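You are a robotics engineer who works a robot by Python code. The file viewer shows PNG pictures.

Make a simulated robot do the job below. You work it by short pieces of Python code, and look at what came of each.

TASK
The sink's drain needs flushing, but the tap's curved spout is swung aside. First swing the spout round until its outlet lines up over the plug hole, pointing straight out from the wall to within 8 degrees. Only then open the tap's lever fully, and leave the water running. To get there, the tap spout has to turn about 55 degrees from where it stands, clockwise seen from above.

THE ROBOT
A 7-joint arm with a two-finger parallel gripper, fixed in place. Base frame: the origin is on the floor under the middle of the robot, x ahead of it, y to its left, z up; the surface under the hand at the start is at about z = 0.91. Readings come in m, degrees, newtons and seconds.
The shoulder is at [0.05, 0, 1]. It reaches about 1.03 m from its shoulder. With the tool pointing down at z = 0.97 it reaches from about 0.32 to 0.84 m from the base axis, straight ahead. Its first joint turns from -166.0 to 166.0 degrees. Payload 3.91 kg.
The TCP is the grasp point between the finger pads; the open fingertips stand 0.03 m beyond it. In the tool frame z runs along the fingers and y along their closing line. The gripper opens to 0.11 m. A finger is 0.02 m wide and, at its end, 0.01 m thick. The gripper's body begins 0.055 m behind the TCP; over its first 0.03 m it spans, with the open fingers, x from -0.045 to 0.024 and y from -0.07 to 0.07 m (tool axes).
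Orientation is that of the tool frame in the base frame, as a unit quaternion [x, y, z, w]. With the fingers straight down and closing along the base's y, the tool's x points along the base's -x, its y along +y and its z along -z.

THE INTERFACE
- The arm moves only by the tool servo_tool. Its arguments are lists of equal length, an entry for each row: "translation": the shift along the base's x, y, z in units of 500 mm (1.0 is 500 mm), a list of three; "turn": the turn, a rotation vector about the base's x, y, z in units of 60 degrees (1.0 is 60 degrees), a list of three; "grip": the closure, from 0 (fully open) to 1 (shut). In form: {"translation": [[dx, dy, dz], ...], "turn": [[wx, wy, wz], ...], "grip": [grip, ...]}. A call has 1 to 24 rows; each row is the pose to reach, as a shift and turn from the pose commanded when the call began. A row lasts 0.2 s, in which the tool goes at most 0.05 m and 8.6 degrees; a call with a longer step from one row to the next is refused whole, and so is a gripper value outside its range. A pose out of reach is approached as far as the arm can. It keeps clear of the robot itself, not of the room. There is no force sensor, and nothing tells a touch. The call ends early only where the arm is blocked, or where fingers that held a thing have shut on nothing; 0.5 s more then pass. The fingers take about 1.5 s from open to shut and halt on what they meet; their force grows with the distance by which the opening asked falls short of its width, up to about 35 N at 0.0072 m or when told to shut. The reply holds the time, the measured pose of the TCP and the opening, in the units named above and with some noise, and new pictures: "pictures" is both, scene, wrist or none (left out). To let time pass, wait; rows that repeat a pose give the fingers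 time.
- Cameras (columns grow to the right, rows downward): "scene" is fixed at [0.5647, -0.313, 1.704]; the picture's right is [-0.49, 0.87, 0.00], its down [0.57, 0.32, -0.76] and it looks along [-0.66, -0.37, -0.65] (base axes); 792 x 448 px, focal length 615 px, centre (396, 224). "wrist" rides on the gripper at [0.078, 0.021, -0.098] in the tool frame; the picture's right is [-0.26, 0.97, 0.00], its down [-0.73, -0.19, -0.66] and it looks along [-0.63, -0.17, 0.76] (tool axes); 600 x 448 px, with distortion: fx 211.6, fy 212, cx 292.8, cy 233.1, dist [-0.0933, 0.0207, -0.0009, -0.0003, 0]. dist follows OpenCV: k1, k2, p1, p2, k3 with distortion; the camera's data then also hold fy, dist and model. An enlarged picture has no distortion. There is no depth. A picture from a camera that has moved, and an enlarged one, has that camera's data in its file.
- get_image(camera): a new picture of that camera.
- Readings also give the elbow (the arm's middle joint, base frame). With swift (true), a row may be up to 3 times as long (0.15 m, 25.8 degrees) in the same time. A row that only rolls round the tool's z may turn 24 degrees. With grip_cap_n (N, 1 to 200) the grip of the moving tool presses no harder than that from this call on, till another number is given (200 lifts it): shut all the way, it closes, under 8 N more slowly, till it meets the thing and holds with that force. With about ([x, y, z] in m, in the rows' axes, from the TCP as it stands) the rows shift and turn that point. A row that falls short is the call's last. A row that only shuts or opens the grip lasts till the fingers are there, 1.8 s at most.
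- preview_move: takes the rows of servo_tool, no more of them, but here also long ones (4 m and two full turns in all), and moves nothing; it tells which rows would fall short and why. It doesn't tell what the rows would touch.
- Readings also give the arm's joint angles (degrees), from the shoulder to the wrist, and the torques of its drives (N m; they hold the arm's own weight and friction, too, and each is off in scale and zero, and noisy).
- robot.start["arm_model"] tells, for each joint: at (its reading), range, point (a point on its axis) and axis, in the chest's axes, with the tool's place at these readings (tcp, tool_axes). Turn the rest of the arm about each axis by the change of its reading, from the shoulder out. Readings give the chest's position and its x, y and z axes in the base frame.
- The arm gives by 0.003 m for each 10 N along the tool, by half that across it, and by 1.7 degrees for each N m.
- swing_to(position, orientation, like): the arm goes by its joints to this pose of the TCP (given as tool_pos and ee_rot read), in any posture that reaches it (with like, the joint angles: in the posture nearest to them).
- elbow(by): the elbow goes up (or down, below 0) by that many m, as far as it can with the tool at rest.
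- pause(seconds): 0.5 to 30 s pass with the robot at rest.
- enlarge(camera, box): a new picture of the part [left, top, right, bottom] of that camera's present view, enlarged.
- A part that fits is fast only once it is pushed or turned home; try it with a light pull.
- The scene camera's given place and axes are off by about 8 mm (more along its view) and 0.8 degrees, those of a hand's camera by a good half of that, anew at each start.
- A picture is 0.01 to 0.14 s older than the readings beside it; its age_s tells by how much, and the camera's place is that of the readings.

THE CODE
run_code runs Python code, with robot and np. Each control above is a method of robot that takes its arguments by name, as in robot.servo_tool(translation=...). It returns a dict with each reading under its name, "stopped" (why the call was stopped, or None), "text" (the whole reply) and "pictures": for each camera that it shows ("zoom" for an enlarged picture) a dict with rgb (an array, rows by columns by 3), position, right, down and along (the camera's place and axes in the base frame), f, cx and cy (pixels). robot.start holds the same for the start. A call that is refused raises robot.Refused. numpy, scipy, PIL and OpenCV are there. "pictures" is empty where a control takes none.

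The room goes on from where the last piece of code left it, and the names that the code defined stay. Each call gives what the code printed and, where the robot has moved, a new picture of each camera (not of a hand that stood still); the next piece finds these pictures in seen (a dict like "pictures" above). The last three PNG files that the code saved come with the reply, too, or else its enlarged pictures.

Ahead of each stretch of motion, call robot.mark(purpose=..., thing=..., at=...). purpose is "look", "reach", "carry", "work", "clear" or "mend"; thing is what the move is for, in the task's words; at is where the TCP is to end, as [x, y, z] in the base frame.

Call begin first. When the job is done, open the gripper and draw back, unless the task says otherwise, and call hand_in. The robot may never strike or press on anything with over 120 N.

Request:
begin()

```text
The code runs in /workdir/runs/start0.
t: 0.0
tool_pos: [-0.1409, -0.4267, 1.2548]
ee_rot: [-0.001, 1.0, 0.0, 0.0]
width: 0.1099
joint angles: [114.0, 3.8, 0.0, 85.6, 0.0, 90.6, -114.1]
joint torques: [0.06, -9.26, -0.24, -6.29, 0.25, -0.25, 0.04]
elbow: [0.0235, -0.0649, 1.414]
chest position: [0.0009, -0.0004, 0.9996]
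chest axes: [[1.0, 0.0004, 0.0], [-0.0004, 1.0, 0.0], [0.0, 0.0, 1.0]]
at 0 s; pictures: scene, wrist
```

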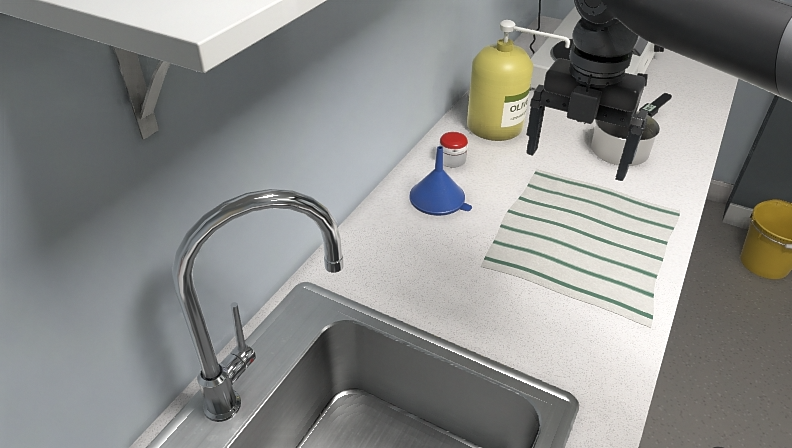

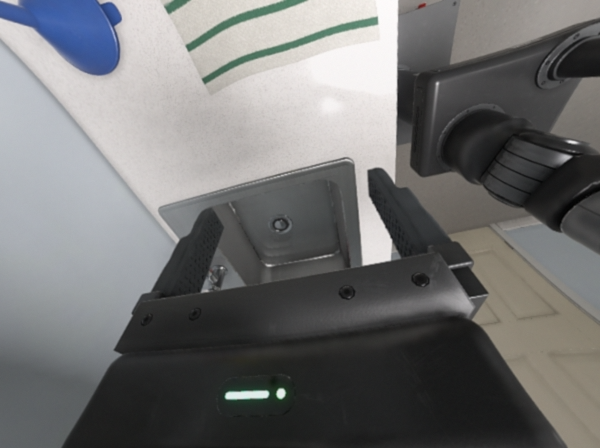

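```python
print(robot.start.keys())
print(robot.start['text'])
print(robot.start['arm_model'])
for k,v in robot.start['pictures'].items():
    print(k,{a:b for a,b in v.items() if a!='rgb'})
from PIL import Image
z1=robot.enlarge(camera='scene',box=[150,170,400,448])
z2=robot.enlarge(camera='scene',box=[180,290,300,430])
z3=robot.enlarge(camera='wrist',box=[150,140,380,310])
for i,z in enumerate([z1,z2,z3]):
    p=z['pictures']['zoom']; print(p['rgb'].shape,{a:b for a,b in p.items() if a!='rgb'})
    Image.fromarray(p['rgb']).save(f'z{i}.png')
```

```text
dict_keys(['stopped', 'text', 't', 'tool_pos', 'ee_rot', 'width', 'joint angles', 'joint torques', 'elbow', 'chest position', 'chest axes', 'pictures', 'arm_model'])
t: 0.0
tool_pos: [-0.1409, -0.4267, 1.2548]
ee_rot: [-0.001, 1.0, 0.0, 0.0]
width: 0.1099
joint angles: [114.0, 3.8, 0.0, 85.6, 0.0, 90.6, -114.1]
joint torques: [0.06, -9.26, -0.24, -6.29, 0.25, -0.25, 0.04]
elbow: [0.0235, -0.0649, 1.414]
chest position: [0.0009, -0.0004, 0.9996]
chest axes: [[1.0, 0.0004, 0.0], [-0.0004, 1.0, 0.0], [0.0, 0.0, 1.0]]
{'at': [114.03, 3.81, 0.0, 85.56, 0.0, 90.64, -114.05], 'range': [[-164.0, 164.0], [-84.0, 118.0], [-147.0, 147.0], [2.0, 147.0], [-164.0, 164.0], [-115.0, 115.0], [-172.0, 172.0]], 'point': [[0.05, 0.0, -0.1798], [0.05, 0.0, 0.0002], [0.0466, -0.0076, 0.126], [0.0226, -0.0615, 0.4167], [-0.0294, -0.178, 0.4577], [-0.1401, -0.4265, 0.4607], [-0.1401, -0.4264, 0.3907]], 'axis': [[0.0, 0.0, -1.0], [0.9133, -0.4072, 0.0], [-0.027, -0.0606, 0.9978], [0.9133, -0.4072, 0.0], [-0.4072, -0.9133, 0.0111], [0.9133, -0.4072, 0.0], [0.0, 0.0001, -1.0]], 'slides': [False, False, False, False, False, False, False], 'tcp': [-0.1401, -0.4264, 0.2557], 'tool_axes': [[-1.0, -0.0004, 0.0], [-0.0004, 1.0, 0.0001], [0.0, 0.0001,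 -1.0]]}
scene {'position': array([ 0.5647, -0.313 ,  1.704 ]), 'right': array([-0.4867,  0.8736,  0.    ]), 'down': array([ 0.5666,  0.3157, -0.7611]), 'along': array([-0.6649, -0.3704, -0.6486]), 'f': 615.4, 'cx': 396.0, 'cy': 224.0, 'age_s': 0.039}
wrist {'position': array([-0.2192, -0.4068,  1.353 ]), 'right': array([ 2.552e-01,  9.669e-01, -5.000e-04]), 'down': array([ 0.7304, -0.1923,  0.6554]), 'along': array([ 0.6336, -0.1676, -0.7552]), 'f': 211.6, 'cx': 292.8, 'cy': 233.1, 'fy': 212.0, 'dist': array([-0.0933,  0.0207, -0.0009, -0.0003,  0.    ]), 'model': 'radial', 'age_s': 0.027}
(448, 792, 3) {'position': array([ 0.5647, -0.313 ,  1.704 ]), 'right': array([-0.4867,  0.8736,  0.    ]), 'down': array([ 0.5666,  0.3157, -0.7611]), 'along': array([-0.6649, -0.3704, -0.6486]), 'f': 991.8, 'cx': 591.0, 'cy': 87.0, 'age_s': 0.039}
(448, 792, 3) {'position': array([ 0.5647, -0.313 ,  1.704 ]), 'right': array([-0.4867,  0.8736,  0.    ]), 'down': array([ 0.5666,  0.3157, -0.7611]), 'along': array([-0.6649, -0.3704, -0.6486]), 'f': 1969.4, 'cx': 895.2, 'cy': -211.2, 'age_s': 0.039}
(447, 600, 3) {'position': array([-0.2192, -0.4068,  1.353 ]), 'right': array([ 2.552e-01,  9.669e-01, -5.000e-04]), 'down': array([ 0.7304, -0.1923,  0.6554]), 'along': array([ 0.6336, -0.1676, -0.7552]), 'f': 526.0, 'cx': 375.7, 'cy': 244.5, 'age_s': 0.027}
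at 0 s; pictures: z0.png, z1.png, z2.png
```

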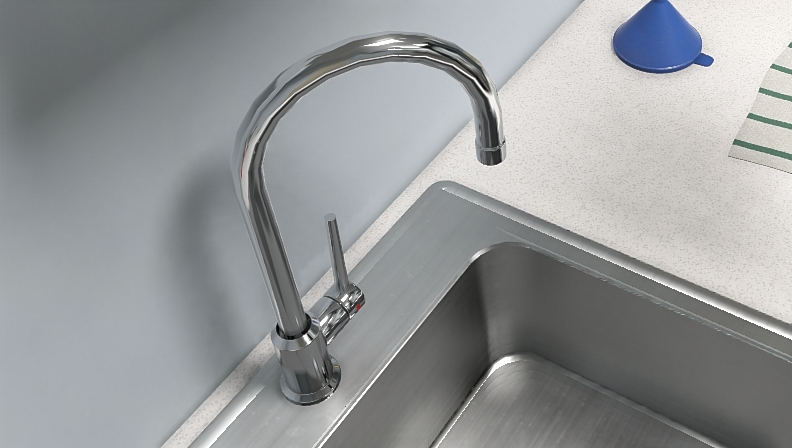

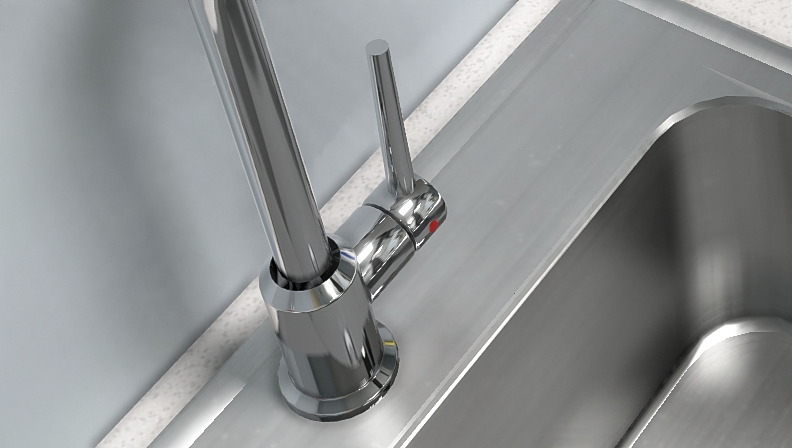

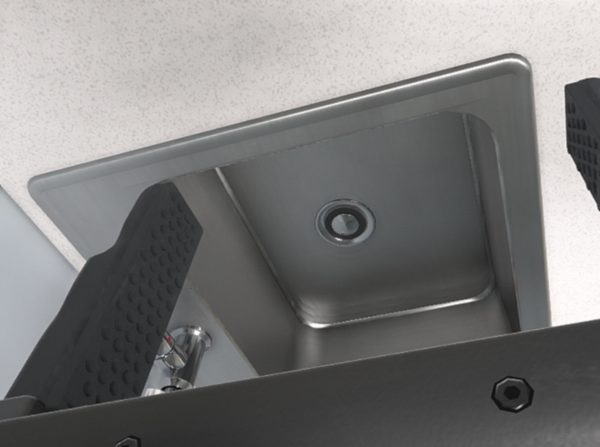

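```python
import cv2
from scipy.spatial.transform import Rotation as Rot
S=robot.start['pictures']['scene']; W0=robot.start['pictures']['wrist']
Z1=z1['pictures']['zoom'];Z2=z2['pictures']['zoom'];Z3=z3['pictures']['zoom']
def ray(c,u,v):
    if 'dist' in c:
        K=np.array([[c['f'],0,c['cx']],[0,c['fy'],c['cy']],[0,0,1.]])
        x,y=cv2.undistortPointsIter(np.array([[[u,v]]],float),K,np.array(c['dist']),None,None,(3,100,1e-9))[0,0]
    else:
        x=(u-c['cx'])/c['f'];y=(v-c['cy'])/c['f']
    d=x*np.array(c['right'])+y*np.array(c['down'])+np.array(c['along'])
    return np.array(c['position']),d/np.linalg.norm(d)
def hit(c,u,v,val,ax=2):
    o,d=ray(c,u,v); return o+d*(val-o[ax])/d[ax]
def proj(c,P):
    P=np.atleast_2d(P)-np.array(c['position'])
    X=np.stack([P@c['right'],P@c['down'],P@c['along']],1)
    if 'dist' in c:
        K=np.array([[c['f'],0,c['cx']],[0,c['fy'],c['cy']],[0,0,1.]])
        return cv2.projectPoints(X,np.zeros(3),np.zeros(3),K,np.array(c['dist']))[0][:,0]
    return X[:,:2]/X[:,2:]*c['f']+[c['cx'],c['cy']]
def tri(*obs):
    A=np.zeros((3,3));b=np.zeros(3);rs=[ray(*o) for o in obs]
    for o,d in rs:
        M=np.eye(3)-np.outer(d,d);A+=M;b+=M@o
    p=np.linalg.solve(A,b)
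    return p,[float(np.linalg.norm(np.cross(p-o,d))) for o,d in rs]
np.set_printoptions(precision=4,suppress=True)
print('sink back corner',tri((Z1,440,181),(Z3,28,182)))
print('sink front corner',tri((S,577,397),(Z3,527,57)))
print('tap base',hit(Z2,339,371,0.915),hit(Z3,190,341,0.915),tri((Z2,339,371),(Z3,190,341)))
print('counter front',hit(S,641,440,.91),hit(S,737,85,.91),hit(W0,397,20,.91),hit(W0,394,170,.91))
print('wall',hit(S,133,446,.91),hit(S,300,268,.91),hit(S,450,112,.91),hit(W0,10,50,.91),hit(W0,150,210,.91))
for z in [.7,.73,.76]: print('drain',hit(Z3,345,223,z))
print('sink corners', hit(Z1,440,181,.912),hit(Z3,28,182,.912),hit(S,577,397,.912),hit(Z3,527,57,.912))
print('tips', proj(S,[[-0.1409,-0.4267-0.06,1.2248],[-0.1409,-0.4267+0.06,1.2248]]))
z4=robot.enlarge(camera='scene',box=[500,40,680,190]);Z4=z4['pictures']['zoom']
Image.fromarray(Z4['rgb']).save('z4.png')
print('tips', proj(Z4,[[-0.1409,-0.4267-0.06,1.2248],[-0.1409,-0.4267+0.06,1.2248]]))
```

```text
sink back corner (array([-0.0199, -0.8255,  0.9153]), [0.004882299739149461, 0.004882299739149621])
sink front corner (array([-0.0242, -0.3321,  0.9221]), [0.0033469186250956406, 0.003346918625095686])
tap base [ 0.2396 -0.7861  0.915 ] [ 0.2483 -0.7823  0.915 ] (array([ 0.2429, -0.78  ,  0.921 ]), [0.0021606033984611643, 0.0021606033984613807])
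counter front [-0.0074 -0.2365  0.91  ] [-1.2052 -0.2424  0.91  ] [-0.2298 -0.2362  0.91  ] [ 0.029  -0.2365  0.91  ]
wall [ 0.3475 -0.8547  0.91  ] [-0.0547 -0.8598  0.91  ] [-0.6973 -0.8597  0.91  ] [-0.3583 -0.8594  0.91  ] [-0.0208 -0.8484  0.91  ]
drain [ 0.2725 -0.5873  0.7   ]
drain [ 0.2499 -0.579   0.73  ]
drain [ 0.2274 -0.5707  0.76  ]
sink corners [-0.0255 -0.8333  0.912 ] [-0.019  -0.8219  0.912 ] [-0.031  -0.3357  0.912 ] [-0.02   -0.3269  0.912 ]
tips [[535.7066 158.4651]
 [624.127  183.9709]]
tips [[233.8811 353.7579]
 [497.9783 429.9397]]
at 0 s; pictures: z4.png
```

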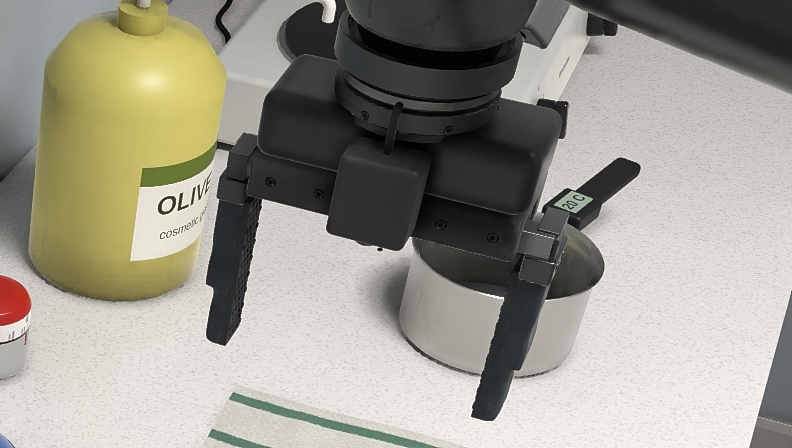

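```python
def corr(c,du=12/1838,dv=13/1838):
    c=dict(c); R=np.array([c['right'],c['down'],c['along']]).T
    R=R@Rot.from_rotvec([-dv,du,0]).as_matrix()
    c['right'],c['down'],c['along']=R.T; return c
Sc,Z1c,Z2c,Z4c=map(corr,(S,Z1,Z2,Z4))
print(proj(Z4c,[[-0.1409,-0.4267-0.06,1.2248],[-0.1409,-0.4267+0.06,1.2248]]))
print('sink back corner',tri((Z1c,440,181),(Z3,28,182)))
print('sink front corner',tri((Sc,577,397),(Z3,527,57)))
print('tap base',hit(Z2c,339,371,0.917),hit(Z3,190,341,0.917),tri((Z2c,339,371),(Z3,190,341)))
B=hit(Z2c,339,371,0.917)
def hitp(c,u,v,p,n):
    o,d=ray(c,u,v); return o+d*((p-o)@n)/(d@n)
for ang in [140,145,150]:
    a=np.radians(ang);e=np.array([np.cos(a),np.sin(a),0]);n=np.array([-e[1],e[0],0])
    print(ang)
    for uv in [(293,328),(270,255),(250,185),(251,135),(280,92),(330,60),(390,45),(440,54),(478,85),(489,125),(491,157)]:
        p=hitp(Z1c,*uv,B,n);print(uv,p,round((p-B)@e,4))
print('lever',[hit(Z2c,u,v,B[1],1) for u,v in [(377,46),(403,190),(418,203),(388,228)]])
print('bracket',hit(Sc,150,137,-.855,1),hit(Sc,122,50,-.855,1),hit(Sc,0,12,-.855,1))
for z in [1.35,1.4,1.45,1.5]: print(z,hit(Sc,203,70,z),hit(Sc,0,12,z),hit(Sc,325,0,z))
```

```text
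[[221.5998 340.895 ]
 [484.6875 417.1796]]
sink back corner (array([-0.0196, -0.8203,  0.9133]), [0.0003129773257870194, 0.00031297732578700575])
sink front corner (array([-0.0222, -0.3274,  0.9168]), [0.00044071167019835253, 0.00044071167019834733])
tap base [ 0.2433 -0.7749  0.917 ] [ 0.2461 -0.7806  0.917 ] (array([ 0.2432, -0.7762,  0.9189]), [0.0021436419489082995, 0.00214364194890809])
140
(293, 328) [ 0.244  -0.7755  0.9963] -0.0009
(270, 255) [ 0.2437 -0.7752  1.0923] -0.0006
(250, 185) [ 0.2424 -0.7742  1.1713] 0.0011
(251, 135) [ 0.2342 -0.7672  1.2184] 0.0119
(280, 92) [ 0.2139 -0.7502  1.2506] 0.0383
(330, 60) [ 0.1852 -0.7261  1.2683] 0.0758
(390, 45) [ 0.1529 -0.699   1.2696] 0.118
(440, 54) [ 0.1266 -0.677   1.2516] 0.1523
(478, 85) [ 0.1068 -0.6604  1.2141] 0.1782
(489, 125) [ 0.1023 -0.6566  1.1707] 0.184
(491, 157) [ 0.1028 -0.657   1.1355] 0.1834
145
(293, 328) [ 0.244  -0.7754  0.9964] -0.0009
(270, 255) [ 0.2437 -0.7752  1.0924] -0.0006
(250, 185) [ 0.2424 -0.7743  1.1712] 0.0011
(251, 135) [ 0.2336 -0.7681  1.2175] 0.0118
(280, 92) [ 0.2118 -0.7528  1.2478] 0.0384
(330, 60) [ 0.1807 -0.7311  1.2631] 0.0764
(390, 45) [ 0.1452 -0.7062  1.2615] 0.1197
(440, 54) [ 0.116  -0.6858  1.2407] 0.1554
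(478, 85) [ 0.0938 -0.6702  1.2002] 0.1825
(489, 125) [ 0.0888 -0.6667  1.1551] 0.1886
(491, 157) [ 0.0893 -0.6671  1.1189] 0.188
150
(293, 328) [ 0.244  -0.7753  0.9965] -0.0009
(270, 255) [ 0.2438 -0.7752  1.0924] -0.0006
(250, 185) [ 0.2423 -0.7743  1.1712] 0.0011
(251, 135) [ 0.233  -0.7689  1.2166] 0.0119
(280, 92) [ 0.2097 -0.7555  1.2451] 0.0388
(330, 60) [ 0.1761 -0.7361  1.2578] 0.0776
(390, 45) [ 0.1372 -0.7137  1.2532] 0.1224
(440, 54) [ 0.1049 -0.695   1.2292] 0.1598
(478, 85) [ 0.08   -0.6806  1.1854] 0.1885
(489, 125) [ 0.0744 -0.6774  1.1385] 0.195
(491, 157) [ 0.075  -0.6777  1.1013] 0.1943
lever [array([ 0.1773, -0.7749,  1.0725]), array([ 0.1828, -0.7749,  0.9805]), array([ 0.1763, -0.7749,  0.9635]), array([ 0.1963, -0.7749,  0.9682])]
bracket [ 0.1698 -0.855   1.3115] [ 0.1717 -0.855   1.4197] [ 0.2767 -0.855   1.4967]
1.35 [ 0.0666 -0.8576  1.35  ] [ 0.0727 -1.2387  1.35  ] [-0.1976 -0.854   1.35  ]
1.4 [ 0.1369 -0.7806  1.4   ] [ 0.1422 -1.108   1.4   ] [-0.0899 -0.7776  1.4   ]
1.45 [ 0.2073 -0.7037  1.45  ] [ 0.2117 -0.9772  1.45  ] [ 0.0177 -0.7012  1.45  ]
1.5 [ 0.2776 -0.6268  1.5   ] [ 0.2812 -0.8465  1.5   ] [ 0.1254 -0.6248  1.5   ]
at 0 s; pictures: none, as the robot has not moved
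```

```python
def ori(az,tilt):
    a=np.radians(az);t=np.radians(tilt);e=np.array([np.cos(a),np.sin(a),0]);up=np.array([0,0,1.])
    z=-e*np.cos(t)-up*np.sin(t);x=e*np.sin(t)-up*np.cos(t);y=np.cross(z,x)
    return Rot.from_matrix(np.array([x,y,z]).T)
def ev(az): return np.array([np.cos(np.radians(az)),np.sin(np.radians(az)),0])
cmd={'p':np.array(robot.start['tool_pos']),'R':Rot.from_quat(robot.start['ee_rot']),'g':0.0}
def rows(poses):
    return dict(translation=[list(map(float,(p-cmd['p'])/0.5)) for p,R,g in poses],
      turn=[list(map(float,(R*cmd['R'].inv()).as_rotvec(degrees=True)/60)) for p,R,g in poses],grip=[float(g) for p,R,g in poses])
def go(poses,**k):
    r=robot.servo_tool(**rows(poses),**k)
    cmd['p'],cmd['R'],cmd['g']=poses[-1]
    print(r['text']);print('stopped',r['stopped'],'err',np.array(r['tool_pos'])-cmd['p'],(Rot.from_quat(r['ee_rot'])*cmd['R'].inv()).as_rotvec(degrees=True))
    return r
def line(p1,R1,g1,n,frm=None,ease=True):
    p0,R0,g0=frm if frm else (cmd['p'],cmd['R'],cmd['g'])
    w=(R1*R0.inv()).as_rotvec();out=[]
    for i in range(1,n+1):
        s=i/n
        if ease: s=0.5*s+0.5*(s*s*(3-2*s))
        out.append((p0+(p1-p0)*s,Rot.from_rotvec(w*s)*R0,g0+(g1-g0)*s))
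    return out
AX=np.array([0.244,-0.777,0])
TILT=35
def spout_pose(az,back=0):
    R=ori(az,TILT);p=AX+ev(az)*0.172+[0,0,1.221]
    return p-R.apply([0,0,back]),R
pp,Rp=spout_pose(145,0.10)
path=[(pp,Rp,.3),(*spout_pose(145),.3)]+[(*spout_pose(a),.3) for a in (130,115,100,90)]+[(*spout_pose(90,.08),.3)]
print(pp);print(robot.preview_move(**rows(path))['text'])
```

```text
[ 0.036  -0.6314  1.2784]
every row is in reach
at 0 s; pictures: scene, wrist
```

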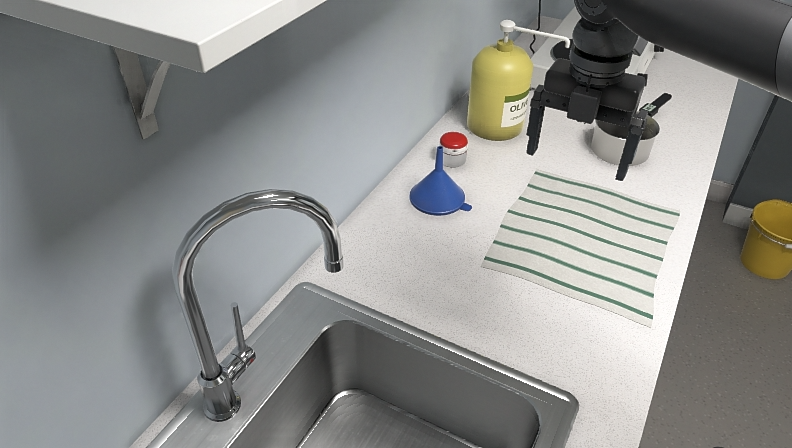

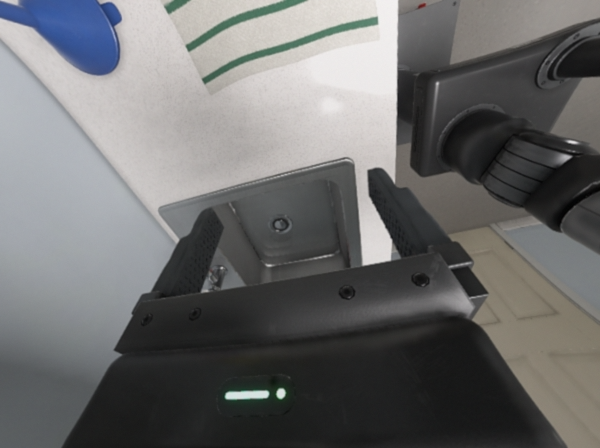

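```python
robot.mark(purpose='reach',thing='tap spout',at=list(map(float,spout_pose(145)[0])))
r=go(line(pp,Rp,.35,12),pictures='both')
W1=r['pictures']['wrist'];S1=r['pictures']['scene'];r1=r
```

```text
t: 3.1
tool_pos: [0.037, -0.6309, 1.2791]
ee_rot: [0.268, 0.846, -0.139, 0.44]
width: 0.0703
joint angles: [108.5, 15.9, 3.5, 79.2, 53.6, 70.6, -82.4]
joint torques: [0.04, -13.49, 1.07, -6.6, 1.55, -0.38, -0.03]
elbow: [0.0035, -0.1465, 1.3916]
joints allow a turn about the tool's z of: [250.0, -90.0]
chest position: [0.0009, -0.0005, 0.9996]
chest axes: [[1.0, 0.0004, 0.0], [-0.0004, 1.0, 0.0], [0.0, 0.0, 1.0]]
stopped None err [0.001  0.0005 0.0007] [ 0.0618  0.0231 -0.1354]
at 3 s; pictures: scene, wrist
```

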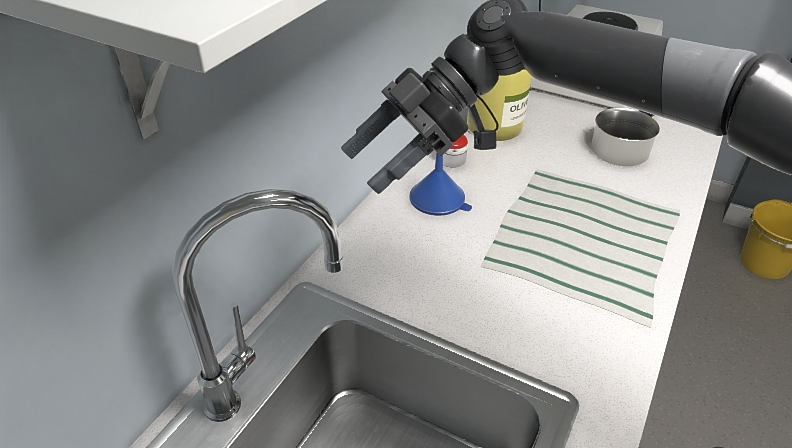

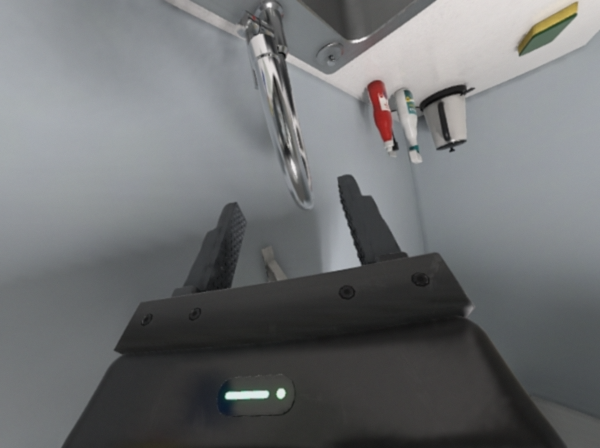

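```python
def zoom(cam,box,name):
    p=robot.enlarge(camera=cam,box=box)['pictures']['zoom'];Image.fromarray(p['rgb']).save(name+'.png');return p
Z5=zoom('wrist',[160,0,420,220],'z5')
Z6=zoom('wrist',[220,0,320,75],'z6')
Z7=zoom('scene',[290,110,460,290],'z7')
print({a:b for a,b in Z6.items() if a!='rgb'})
```

```text
{'position': array([-0.0549, -0.5425,  1.2716]), 'right': array([0.6794, 0.7029, 0.211 ]), 'down': array([-0.2077, -0.0916,  0.9739]), 'along': array([ 0.7038, -0.7054,  0.0838]), 'f': 1041.9, 'cx': 423.5, 'cy': 1263.1, 'age_s': 0.036}
at 3 s; pictures: z5.png, z6.png, z7.png
```

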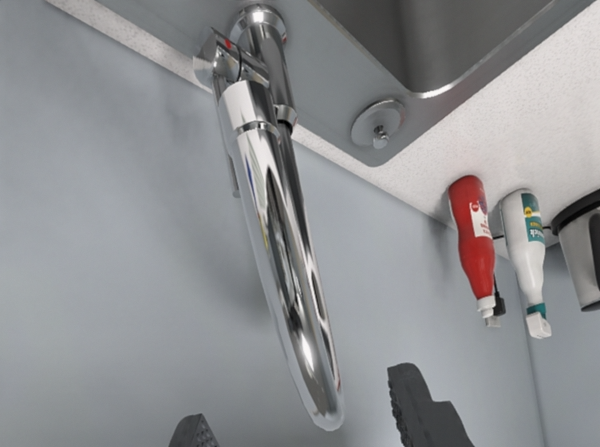

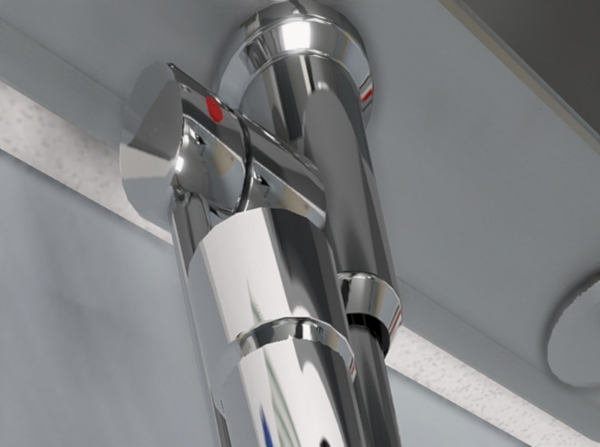

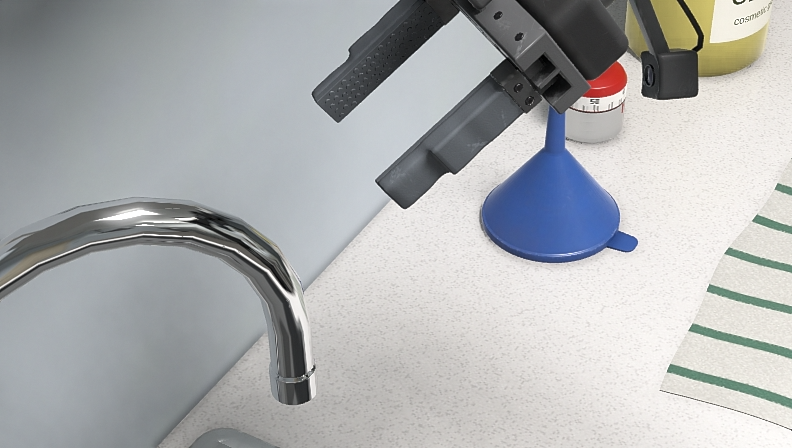

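```python
Z7c=corr(Z7)
Rm=Rot.from_quat(r1['ee_rot']);pm=np.array(r1['tool_pos'])
tips=[pm+Rm.apply([0,s*(0.0352+0.005),0.03]) for s in (-1,1)]
print('tips scene',proj(Z7c,tips),'wrist',proj(Z5,tips))
print('ring',tri((Z7c,293,373),(Z6,287,383)))
print('base',tri((Z2c,339,371),(Z6,295,78),(Z3,190,341)))
print('collar',tri((Z2c,305,262),(Z5,277,127)))
print('dot',tri((Z2c,433,226),(Z6,214,109)))
print('lever tip',tri((Z2c,377,46),(Z5,239,194)))
print('hub end',tri((Z2c,418,203),(Z6,150,143)))
o=tri((Z7c,293,373),(Z6,287,383))[0];b=tri((Z2c,339,371),(Z6,295,78),(Z3,190,341))[0]
d=o-b;print(np.hypot(*d[:2]),np.degrees(np.arctan2(d[1],d[0])))
def draw(c,pts,name,col=(255,0,0)):
    im=c['rgb'].copy()
    for u,v in proj(c,pts):
        if abs(u)<5000 and abs(v)<5000: cv2.circle(im,(int(round(u)),int(round(v))),2,col,-1)
    Image.fromarray(im).save(name+'.png')
def spout_model(ax,az,Rr=0.094,zc=1.17,z0=1.115):
    e=ev(az);up=np.array([0,0,1.]);ax=np.array([ax[0],ax[1],0])
    return np.array([ax+up*z for z in np.linspace(.92,zc,10)]+[ax+e*Rr*(1-np.cos(t))+up*(zc+Rr*np.sin(t)) for t in np.linspace(0,np.pi,19)]+[ax+e*2*Rr+up*z for z in np.linspace(zc,z0,4)])
draw(Z5,np.vstack([spout_model(AX,145),tips]),'a');draw(Z1c,spout_model(AX,145),'b')
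```

```text
tips scene [[318.6172 115.712 ]
 [383.9013 203.7394]] wrist [[214.9874 432.4922]
 [414.8835 386.9712]]
ring (array([ 0.0872, -0.6698,  1.1326]), [0.002429758242406385, 0.002429758242406476])
base (array([ 0.2413, -0.7777,  0.9153]), [0.0017716072493619876, 0.004381547990284212, 0.004737955179604399])
collar (array([ 0.2393, -0.7797,  0.9911]), [0.0004088007417948489, 0.00040880074179479536])
dot (array([ 0.1821, -0.7628,  0.9625]), [0.0014112739965278255, 0.0014112739965278104])
lever tip (array([ 0.1743, -0.7788,  1.0683]), [0.0006571808860508716, 0.0006571808860511097])
hub end (array([ 0.1732, -0.7807,  0.96  ]), [0.00311612618586836, 0.0031161261858682877])
0.18816165838764914 145.00150480840446
at 3 s; pictures: a.png, b.png
```

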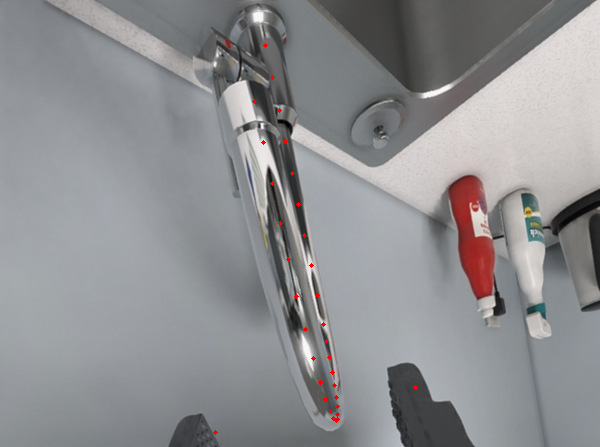

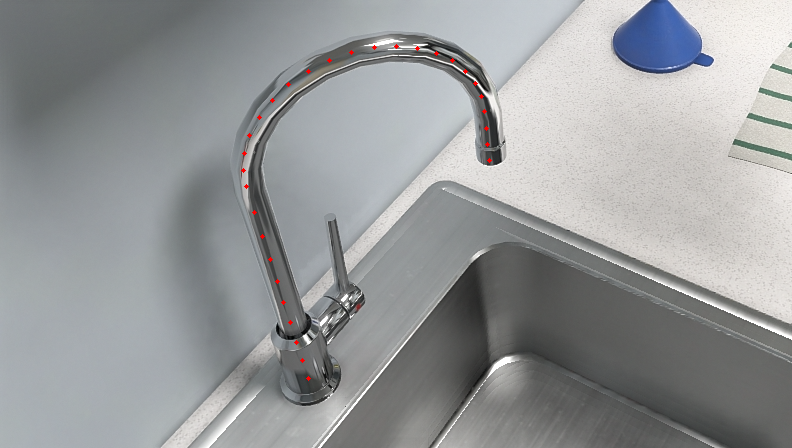

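```python
Z8=zoom('wrist',[205,150,385,250],'z8')
c=[pm+Rm.apply([x,s*y,0.03]) for s in (-1,1) for x in (.01,-.01) for y in (.0352,.0452)]
print(proj(Z8,c));draw(Z8,c,'z8')
Z9=zoom('scene',[330,125,410,200],'z9');draw(corr(Z9),c,'z9');print(proj(corr(Z9),c))
```

```text
[[134.2195 225.0625]
 [ 92.4575 235.0296]
 [168.2768 294.9132]
 [129.3719 303.3838]
 [457.6568 147.8691]
 [508.2569 135.7926]
 [467.284  229.812 ]
 [513.6964 219.7069]]
[[276.2158 225.7122]
 [258.0355 201.2958]
 [221.5642 174.77  ]
 [203.5225 150.3417]
 [413.7778 410.4596]
 [434.793  438.6833]
 [358.2706 359.8688]
 [379.1851 388.1869]]
at 3 s; pictures: z8.png, z9.png
```

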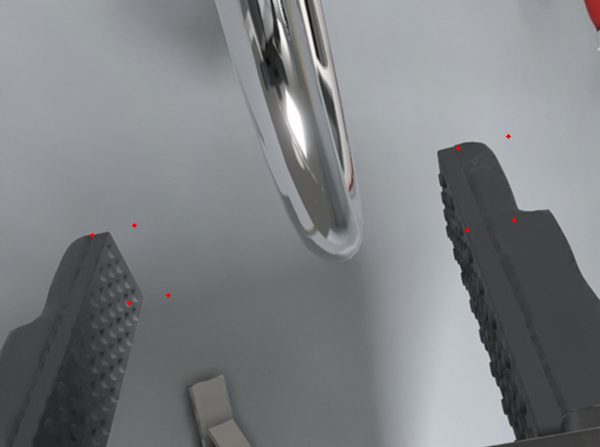

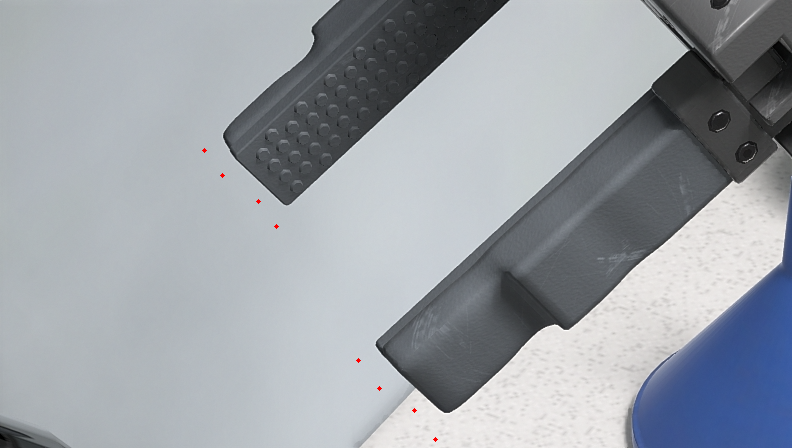

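```python
from scipy.optimize import least_squares
def adj(c,d):
    c=dict(c);R=np.array([c['right'],c['down'],c['along']]).T
    c['position']=np.array(c['position'])+R@d[:3]
    R=R@Rot.from_rotvec(d[3:]).as_matrix();c['right'],c['down'],c['along']=R.T;return c
p0=np.array(robot.start['tool_pos']);R0=Rot.from_quat(robot.start['ee_rot'])
extra=[]
def resid(x):
    ds,dw=x[:6],x[6:12];L,dy=x[12:14];ax=x[14:16];zb,zc=x[16:18];P=x[18:].reshape(-1,3)
    out=[ds[:3]/[.006,.006,.01],ds[3:]/np.radians(.6),dw[:3]/.004,dw[3:]/np.radians(.4),[(L-.029)/.003,dy/.001]]
    def ob(c,d,p,uv,s): out.append((proj(adj(c,d),p)[0]-uv)/s)
    ob(Z4,ds,p0+R0.apply([0,-.06,L]),(222,339),3);ob(Z4,ds,p0+R0.apply([0,.06,L]),(486,415),3)
    T=lambda a,b:pm+Rm.apply([a,b,L])
    h=.0352+dy
    ob(Z9,ds,T(.01,-h),(288,206),3);ob(Z9,ds,T(-.01,-h),(233,153),3);ob(Z9,ds,T(-.01,h),(375,344),3)
    ob(Z8,dw,T(.01,-h),(108,232),2);ob(Z8,dw,T(-.01,-h),(143,298),2);ob(Z8,dw,T(.01,h),(438,150),2)
    b=np.r_[ax,zb];ob(Z2,ds,b,(339,371),3);ob(Z6,dw,b,(295,78),4);ob(Z3,dw,b,(190,341),3)
    b=np.r_[ax,zc];ob(Z2,ds,b,(305,262),3);ob(Z5,dw,b,(277,127),4)
    ob(Z7,ds,P[0],(293,373),2);ob(Z6,dw,P[0],(287,383),6)
    ob(Z2,ds,P[1],(433,226),1.5);ob(Z6,dw,P[1],(214,109),2)
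    ob(Z2,ds,P[2],(377,46),1.5);ob(Z5,dw,P[2],(239,194),3)
    ob(Z1,ds,P[3],(440,181),3);ob(Z3,dw,P[3],(28,182),3)
    ob(S,ds,P[4],(577,397),3);ob(Z3,dw,P[4],(527,57),3)
    for c,k,i,uv,s in extra: ob(c,ds if k=='s' else dw,P[i] if i>=0 else np.r_[ax,zb if i==-1 else zc],uv,s)
    return np.concatenate(out)
x0=np.r_[np.zeros(12),.028,0,.243,-.777,.917,.99, .087,-.67,1.133, .182,-.763,.9625, .174,-.779,1.068, -.02,-.82,.913, -.022,-.327,.916]
sol=least_squares(resid,x0,x_scale=.01);x=sol.x
sd=np.sqrt(np.diag(np.linalg.inv(sol.jac.T@sol.jac)))
print(sol.cost,x[:3],np.degrees(x[3:6]),x[6:9],np.degrees(x[9:12]),x[12:18],sd[12:18]);print(x[18:].reshape(-1,3));print(sd[18:].reshape(-1,3))
d=x[18:20]-x[14:16];print(np.hypot(*d),np.degrees(np.arctan2(d[1],d[0])))
ds,dw=x[:6],x[6:12]
draw(adj(Z5,dw),spout_model(x[14:16],np.degrees(np.arctan2(d[1],d[0])),np.hypot(*d)/2),'a');draw(adj(Z1,ds),spout_model(x[14:16],np.degrees(np.arctan2(d[1],d[0])),np.hypot(*d)/2),'b')
```

```text
9.096666877469449 [-0.0017  0.0047 -0.0033] [-0.2419  0.4168 -0.4513] [ 0.0045  0.0006 -0.002 ] [0.1258 0.1155 0.3198] [ 0.0287  0.0012  0.2445 -0.7744  0.9094  0.9926] [0.0021 0.0004 0.0031 0.0028 0.0047 0.0042]
[[ 0.0919 -0.6672  1.1324]
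 [ 0.1866 -0.7584  0.9622]
 [ 0.1792 -0.7754  1.0675]
 [-0.0185 -0.8196  0.9082]
 [-0.0219 -0.3222  0.9187]]
[[0.0019 0.0016 0.0023]
 [0.0026 0.0025 0.0039]
 [0.0026 0.0027 0.0033]
 [0.003  0.0049 0.0065]
 [0.0031 0.0026 0.0068]]
0.18642223848118838 144.91372286103152
at 3 s; pictures: a.png, b.png
```

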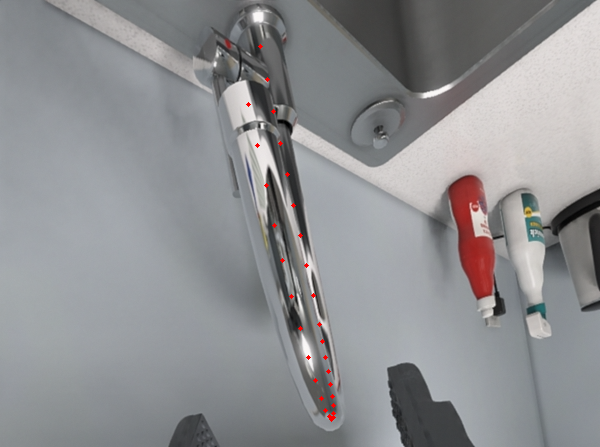

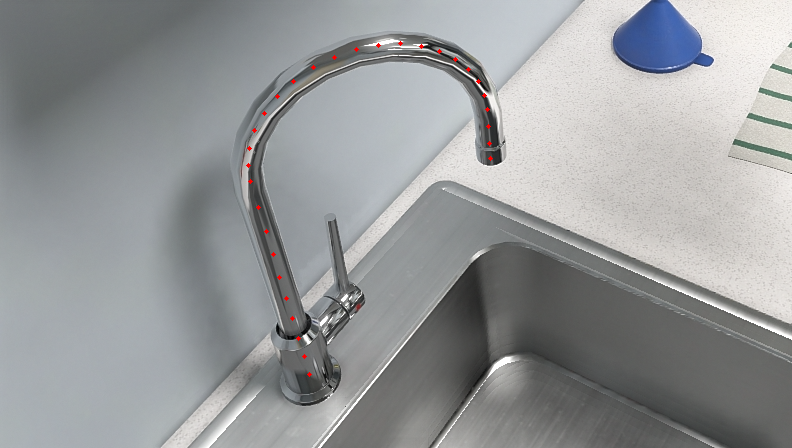

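```python
AX=np.array([0.244,-0.775,0])
pg,Rg=spout_pose(145,0.006)
robot.mark(purpose='reach',thing='tap spout',at=list(map(float,pg)))
ps=line(pg,Rg,.5,5)+[(pg,Rg,1.0)]
r=go(ps,grip_cap_n=14,pictures='both');r2=r
```

```text
t: 7.0
tool_pos: [0.1002, -0.6731, 1.2243]
ee_rot: [0.268, 0.846, -0.138, 0.44]
width: 0.0231
joint angles: [104.7, 20.5, 8.3, 80.6, 52.7, 60.4, -82.2]
joint torques: [-0.52, -15.64, 1.42, -7.64, 1.8, -0.44, 0.06]
elbow: [0.0098, -0.1766, 1.3803]
joints allow a turn about the tool's z of: [260.0, -90.0]
chest position: [0.0009, -0.0005, 0.9996]
chest axes: [[1.0, 0.0004, 0.0], [-0.0004, 1.0, 0.0001], [0.0, -0.0001, 1.0]]
stopped None err [ 0.0011  0.0004 -0.0001] [ 0.1588 -0.0075 -0.085 ]
at 7 s; pictures: scene, wrist
```

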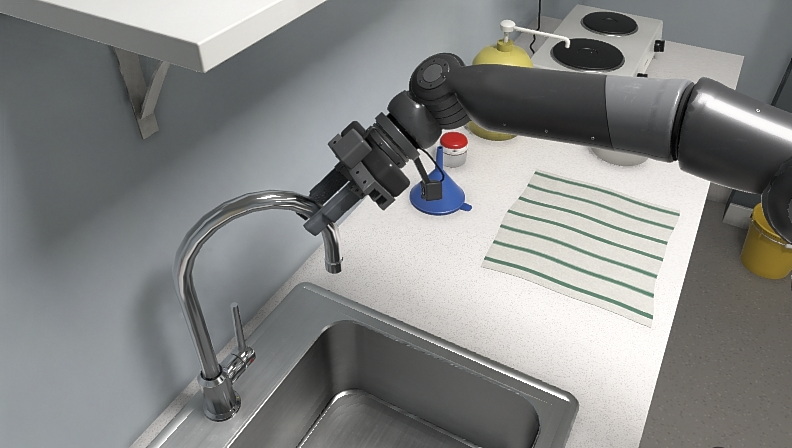

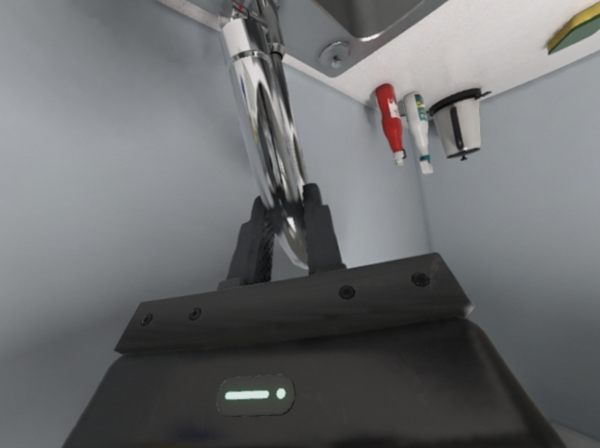

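```python
robot.mark(purpose='work',thing='tap spout',at=list(map(float,spout_pose(90,.006)[0])))
n=14
ps=[]
for i in range(1,n+1):
    s=i/n;s=.4*s+.6*s*s*(3-2*s)
    ps.append((*spout_pose(145-55*s,.006),1.0))
r=go(ps,pictures='both');r3=r
Z10=zoom('scene',[150,170,420,448],'z10')
draw(adj(Z10,ds),spout_model(AX,90,.0932),'z10')
```

```text
t: 10.4
tool_pos: [0.2465, -0.5976, 1.226]
ee_rot: [0.628, 0.628, -0.327, 0.323]
width: 0.0231
joint angles: [65.7, 5.1, 0.2, 100.7, -44.1, 29.5, 54.7]
joint torques: [0.56, -10.92, -1.27, -8.27, -0.53, -1.31, 0.15]
elbow: [0.0819, -0.0702, 1.4151]
joints allow a turn about the tool's z of: [120.0, -230.0]
chest position: [0.0009, -0.0003, 0.9996]
chest axes: [[1.0, 0.0004, -0.0001], [-0.0004, 1.0, -0.0001], [0.0001, 0.0001, 1.0]]
stopped None err [0.0025 0.0005 0.0016] [ 0.2754  0.2875 -0.1497]
at 10 s; pictures: scene, wrist, z10.png
```

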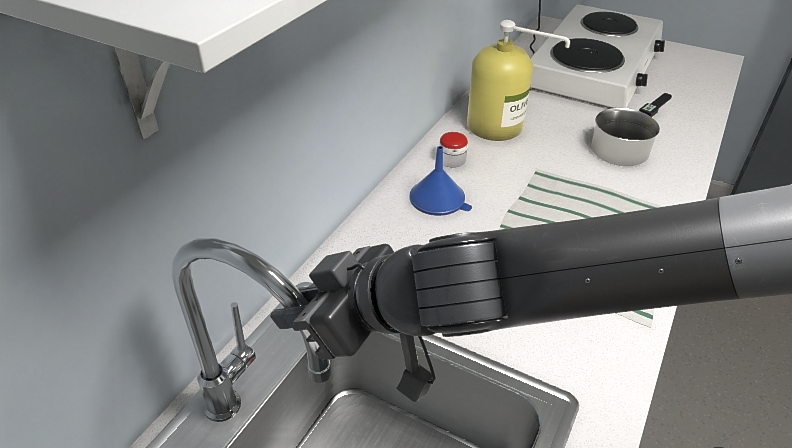

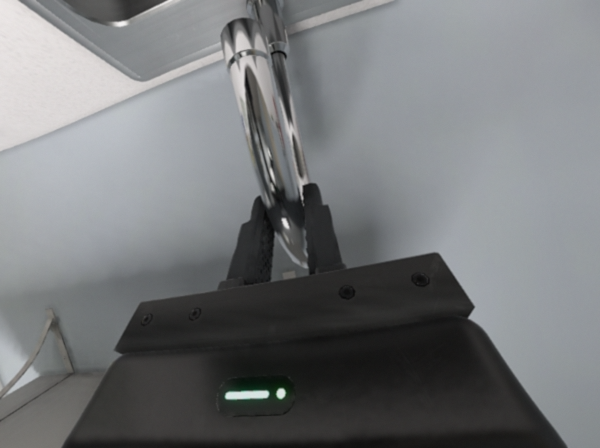

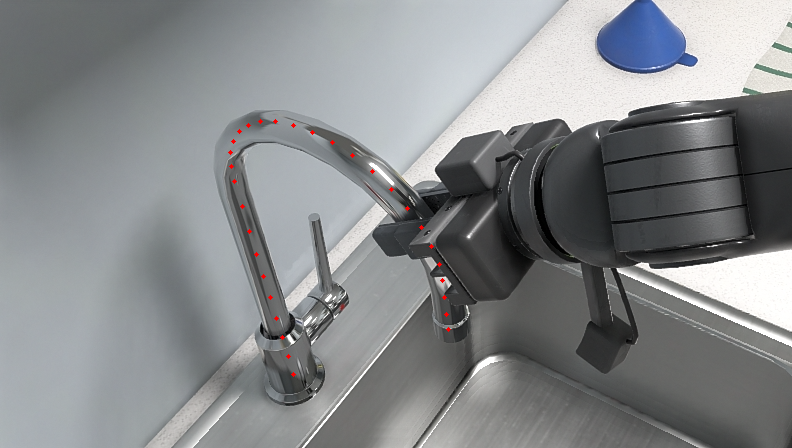

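```python
Z11=zoom('scene',[205,325,285,400],'z11')
Image.fromarray(Z11['rgb'][60:400,200:560]).resize((1080,1020),Image.LANCZOS).save('z11.png')
Z12=zoom('scene',[190,295,290,385],'z12')
Image.fromarray(Z6['rgb'][20:280,90:400]).resize((930,780),Image.LANCZOS).save('z6b.png')
```

```text
at 10 s; pictures: z11.png, z12.png, z6b.png
```

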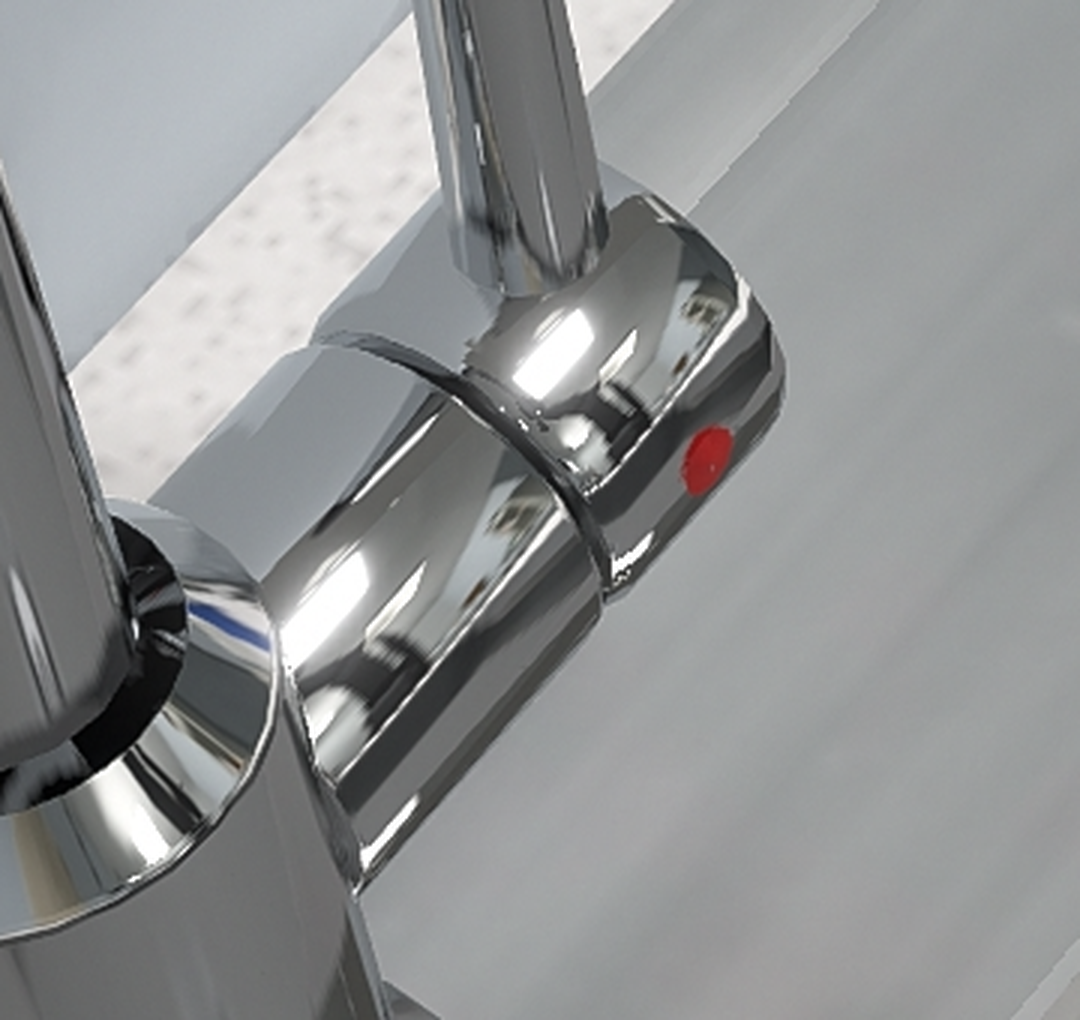

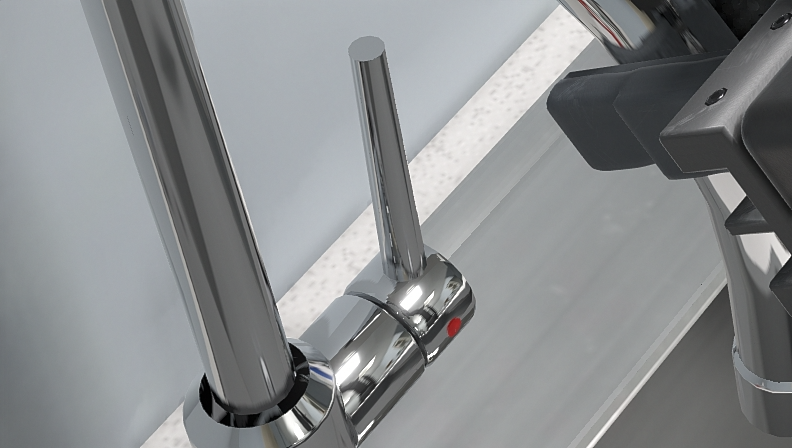

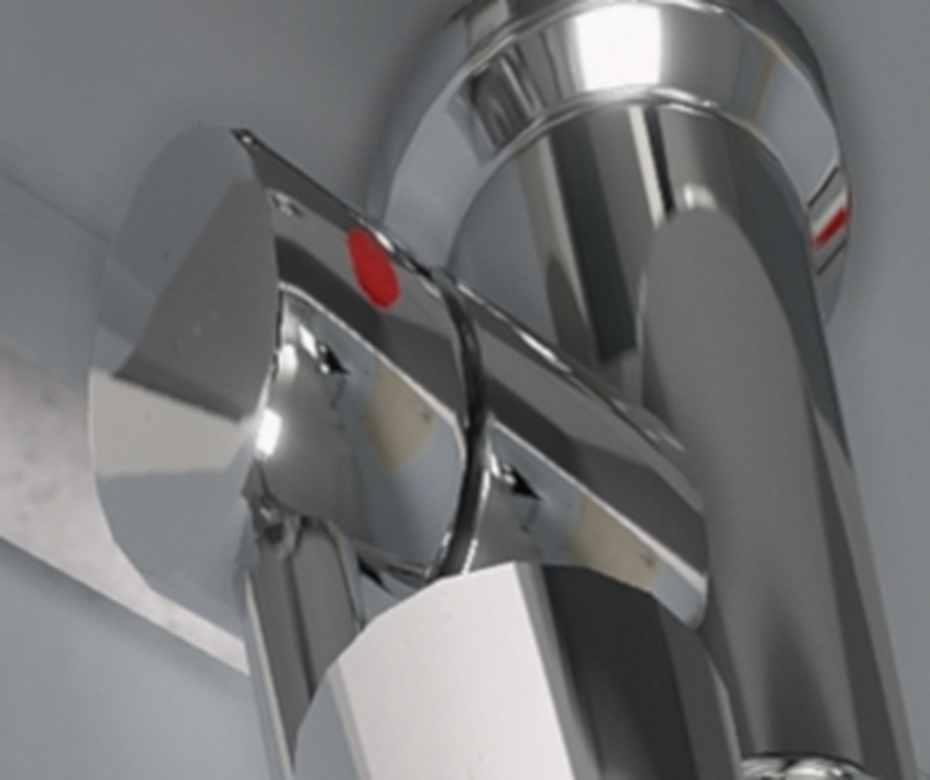

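```python
from scipy.interpolate import CubicSpline
Z12a=adj(Z12,ds)
tip=hit(Z12a,366,49,-0.775,1);root=hit(Z12a,405,268,-0.775,1);print(tip,root,hit(Z12a,454,327,-0.775+.017,1), hit(Z12a,383,335,-0.775,1))
rod=(tip-root)/np.linalg.norm(tip-root);print(rod)
LAZ,LT=115,25
RL=ori(LAZ,LT)
zt=RL.apply([0,0,1]);yt=np.cross(zt,-rod);yt/=np.linalg.norm(yt);RL=Rot.from_matrix(np.array([np.cross(yt,zt),yt,zt]).T)
G=tip-rod*0.02
pre=G-zt*0.075
pc,Rc=cmd['p'],cmd['R']
wp=np.array([pc,pc-Rc.apply([0,0,.03]),pc-Rc.apply([0,0,.06])+[-.008,0,0],[0.19,-0.54,1.245],[0.14,-0.60,1.16],pre])
tt=np.array([0,1.6,3.2,5.2,8.4,13])
cs=CubicSpline(tt,wp,bc_type=((1,-Rc.apply([0,0,.012])),(1,zt*.015)))
w=(RL*Rc.inv()).as_rotvec()
path=[]
for t in range(1,14):
    s=np.clip((t-3)/8,0,1);s=s*s*(3-2*s)
    path.append((cs(t),Rot.from_rotvec(w*s)*Rc,.55))
def clearance(p,R,g,pts):
    q=R.inv().apply(pts-p);h=.055*(1-g)
    boxes=[([-.011,h,-.055],[.011,h+.016,.03]),([-.011,-h-.016,-.055],[.011,-h,.03]),([-.048,-.075,-.125],[.035,.075,-.055]),([-.05,-.05,-.26],[.05,.05,-.125]),([.03,0,-.15],[.11,.05,-.08])]
    return min(np.linalg.norm(np.maximum(0,np.maximum(np.array(a)-q,q-np.array(b))),axis=1).min() for a,b in boxes)-.013
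sp=spout_model(AX,89.5,.0932)
prev=pc
for p,R,g in path: print(p,round(np.linalg.norm(p-prev),3),round(clearance(p,R,g,sp),3));prev=p
print(clearance(G,RL,.6,sp))
PIV=np.array([0.192,-0.775,0.962])
def lev(th,G=G):
    Q=Rot.from_rotvec([0,-np.radians(th),0]);return PIV+Q.apply(G-PIV),Q*RL
print(robot.preview_move(**rows(path+[(G,RL,.6)]+[(*lev(a),1) for a in (10,20,30,40)]))['text'])
```

```text
[ 0.1799 -0.775   1.0675] [ 0.1847 -0.775   0.9767] [ 0.1865 -0.758   0.9618] [ 0.1983 -0.775   0.9606]
[-0.0527  0.      0.9986]
[ 0.2441 -0.584   1.2341] 0.017 0.01
[ 0.2437 -0.5666  1.247 ] 0.022 0.015
[ 0.2385 -0.5514  1.2577] 0.019 0.026
[ 0.2206 -0.5414  1.2587] 0.021 0.031
[ 0.1951 -0.5392  1.2484] 0.028 0.029
[ 0.1719 -0.5475  1.2279] 0.032 0.028
[ 0.1545 -0.5651  1.2007] 0.037 0.032
[ 0.1429 -0.5891  1.1714] 0.04 0.044
[ 0.1374 -0.617   1.1441] 0.039 0.046
[ 0.1372 -0.646   1.1209] 0.037 0.041
[ 0.1406 -0.6735  1.1021] 0.033 0.045
[ 0.1462 -0.6968  1.0881] 0.028 0.048
[ 0.1522 -0.7134  1.0792] 0.02 0.049
0.005921554247295109
every row is in reach
at 10 s; pictures: scene, wrist
```

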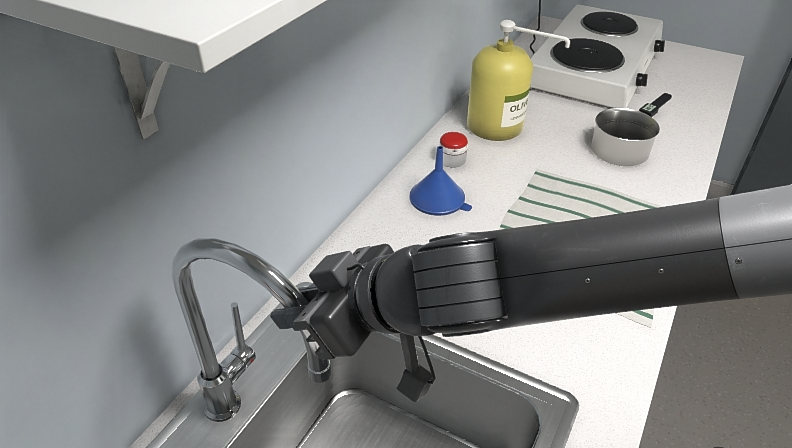

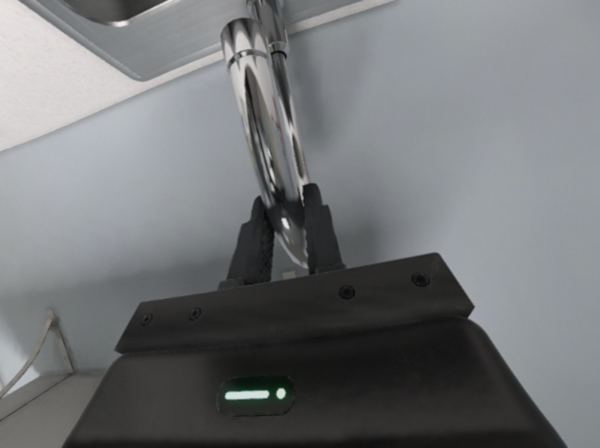

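```python
AM=robot.start['arm_model']
def fk(q):
    Rr=np.eye(3);t=np.zeros(3);axs=[];pts=[]
    for i in range(7):
        a=np.array(AM['axis'][i]);p=np.array(AM['point'][i])
        axs.append(Rr@a);pts.append(Rr@p+t)
        Q=Rot.from_rotvec(a*np.radians(q[i]-AM['at'][i])).as_matrix()
        t=t+Rr@(p-Q@p);Rr=Rr@Q
    tcp=Rr@AM['tcp']+t
    J=np.array([np.r_[np.cross(a,tcp-p),a] for a,p in zip(axs,pts)]).T
    return tcp+[0,0,1.],Rot.from_matrix(Rr@np.array(AM['tool_axes']).T),J,np.array(pts)+[0,0,1.]
def sim(q,poses):
    q=np.array(q,float);out=[]
    for p,R,g in poses:
        for k in range(60):
            a,b,J,_=fk(q);e=np.r_[p-a,(R*b.inv()).as_rotvec()]
            q+=np.degrees(J.T@np.linalg.solve(J@J.T+1e-5*np.eye(6),e))*.25
        out.append(q.copy())
    return np.array(out)
print(np.round(sim(r3['joint angles'],path+[(G,RL,.6)]+[(*lev(a),1) for a in (10,20,30,40)])))
```

```text
[[  65.    3.    0.  102.  -44.   30.   55.]
 [  65.    1.    1.  103.  -43.   32.   54.]
 [  65.   -2.    1.  104.  -42.   33.   53.]
 [  66.   -4.   -0.  106.  -39.   31.   49.]
 [  66.   -6.   -4.  110.  -35.   24.   42.]
 [  65.   -6.  -10.  114.  -25.   16.   29.]
 [  48.   -4.  -31.  116.    4.    7.   -5.]
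 [ -14.   -8.  -94.  117.   57.    3.  -65.]
 [ -26.  -21. -101.  115.   51.   -4.  -70.]
 [ -32.  -30. -105.  113.   47.   -7.  -73.]
 [ -38.  -35. -109.  109.   45.   -8.  -75.]
 [ -42.  -37. -113.  106.   45.   -9.  -76.]
 [ -46.  -39. -115.  104.   45.   -9.  -77.]
 [ -58.  -45. -125.   93.   46.   -8.  -80.]
 [ -50.  -55. -112.   94.   40.  -10.  -77.]
 [ -45.  -65. -103.   95.   35.  -12.  -76.]
 [ -42.  -75.  -96.   95.   31.  -12.  -74.]
 [ -40.  -86.  -89.   96.   27.  -12.  -73.]]
at 10 s; pictures: none, as the robot has not moved
```

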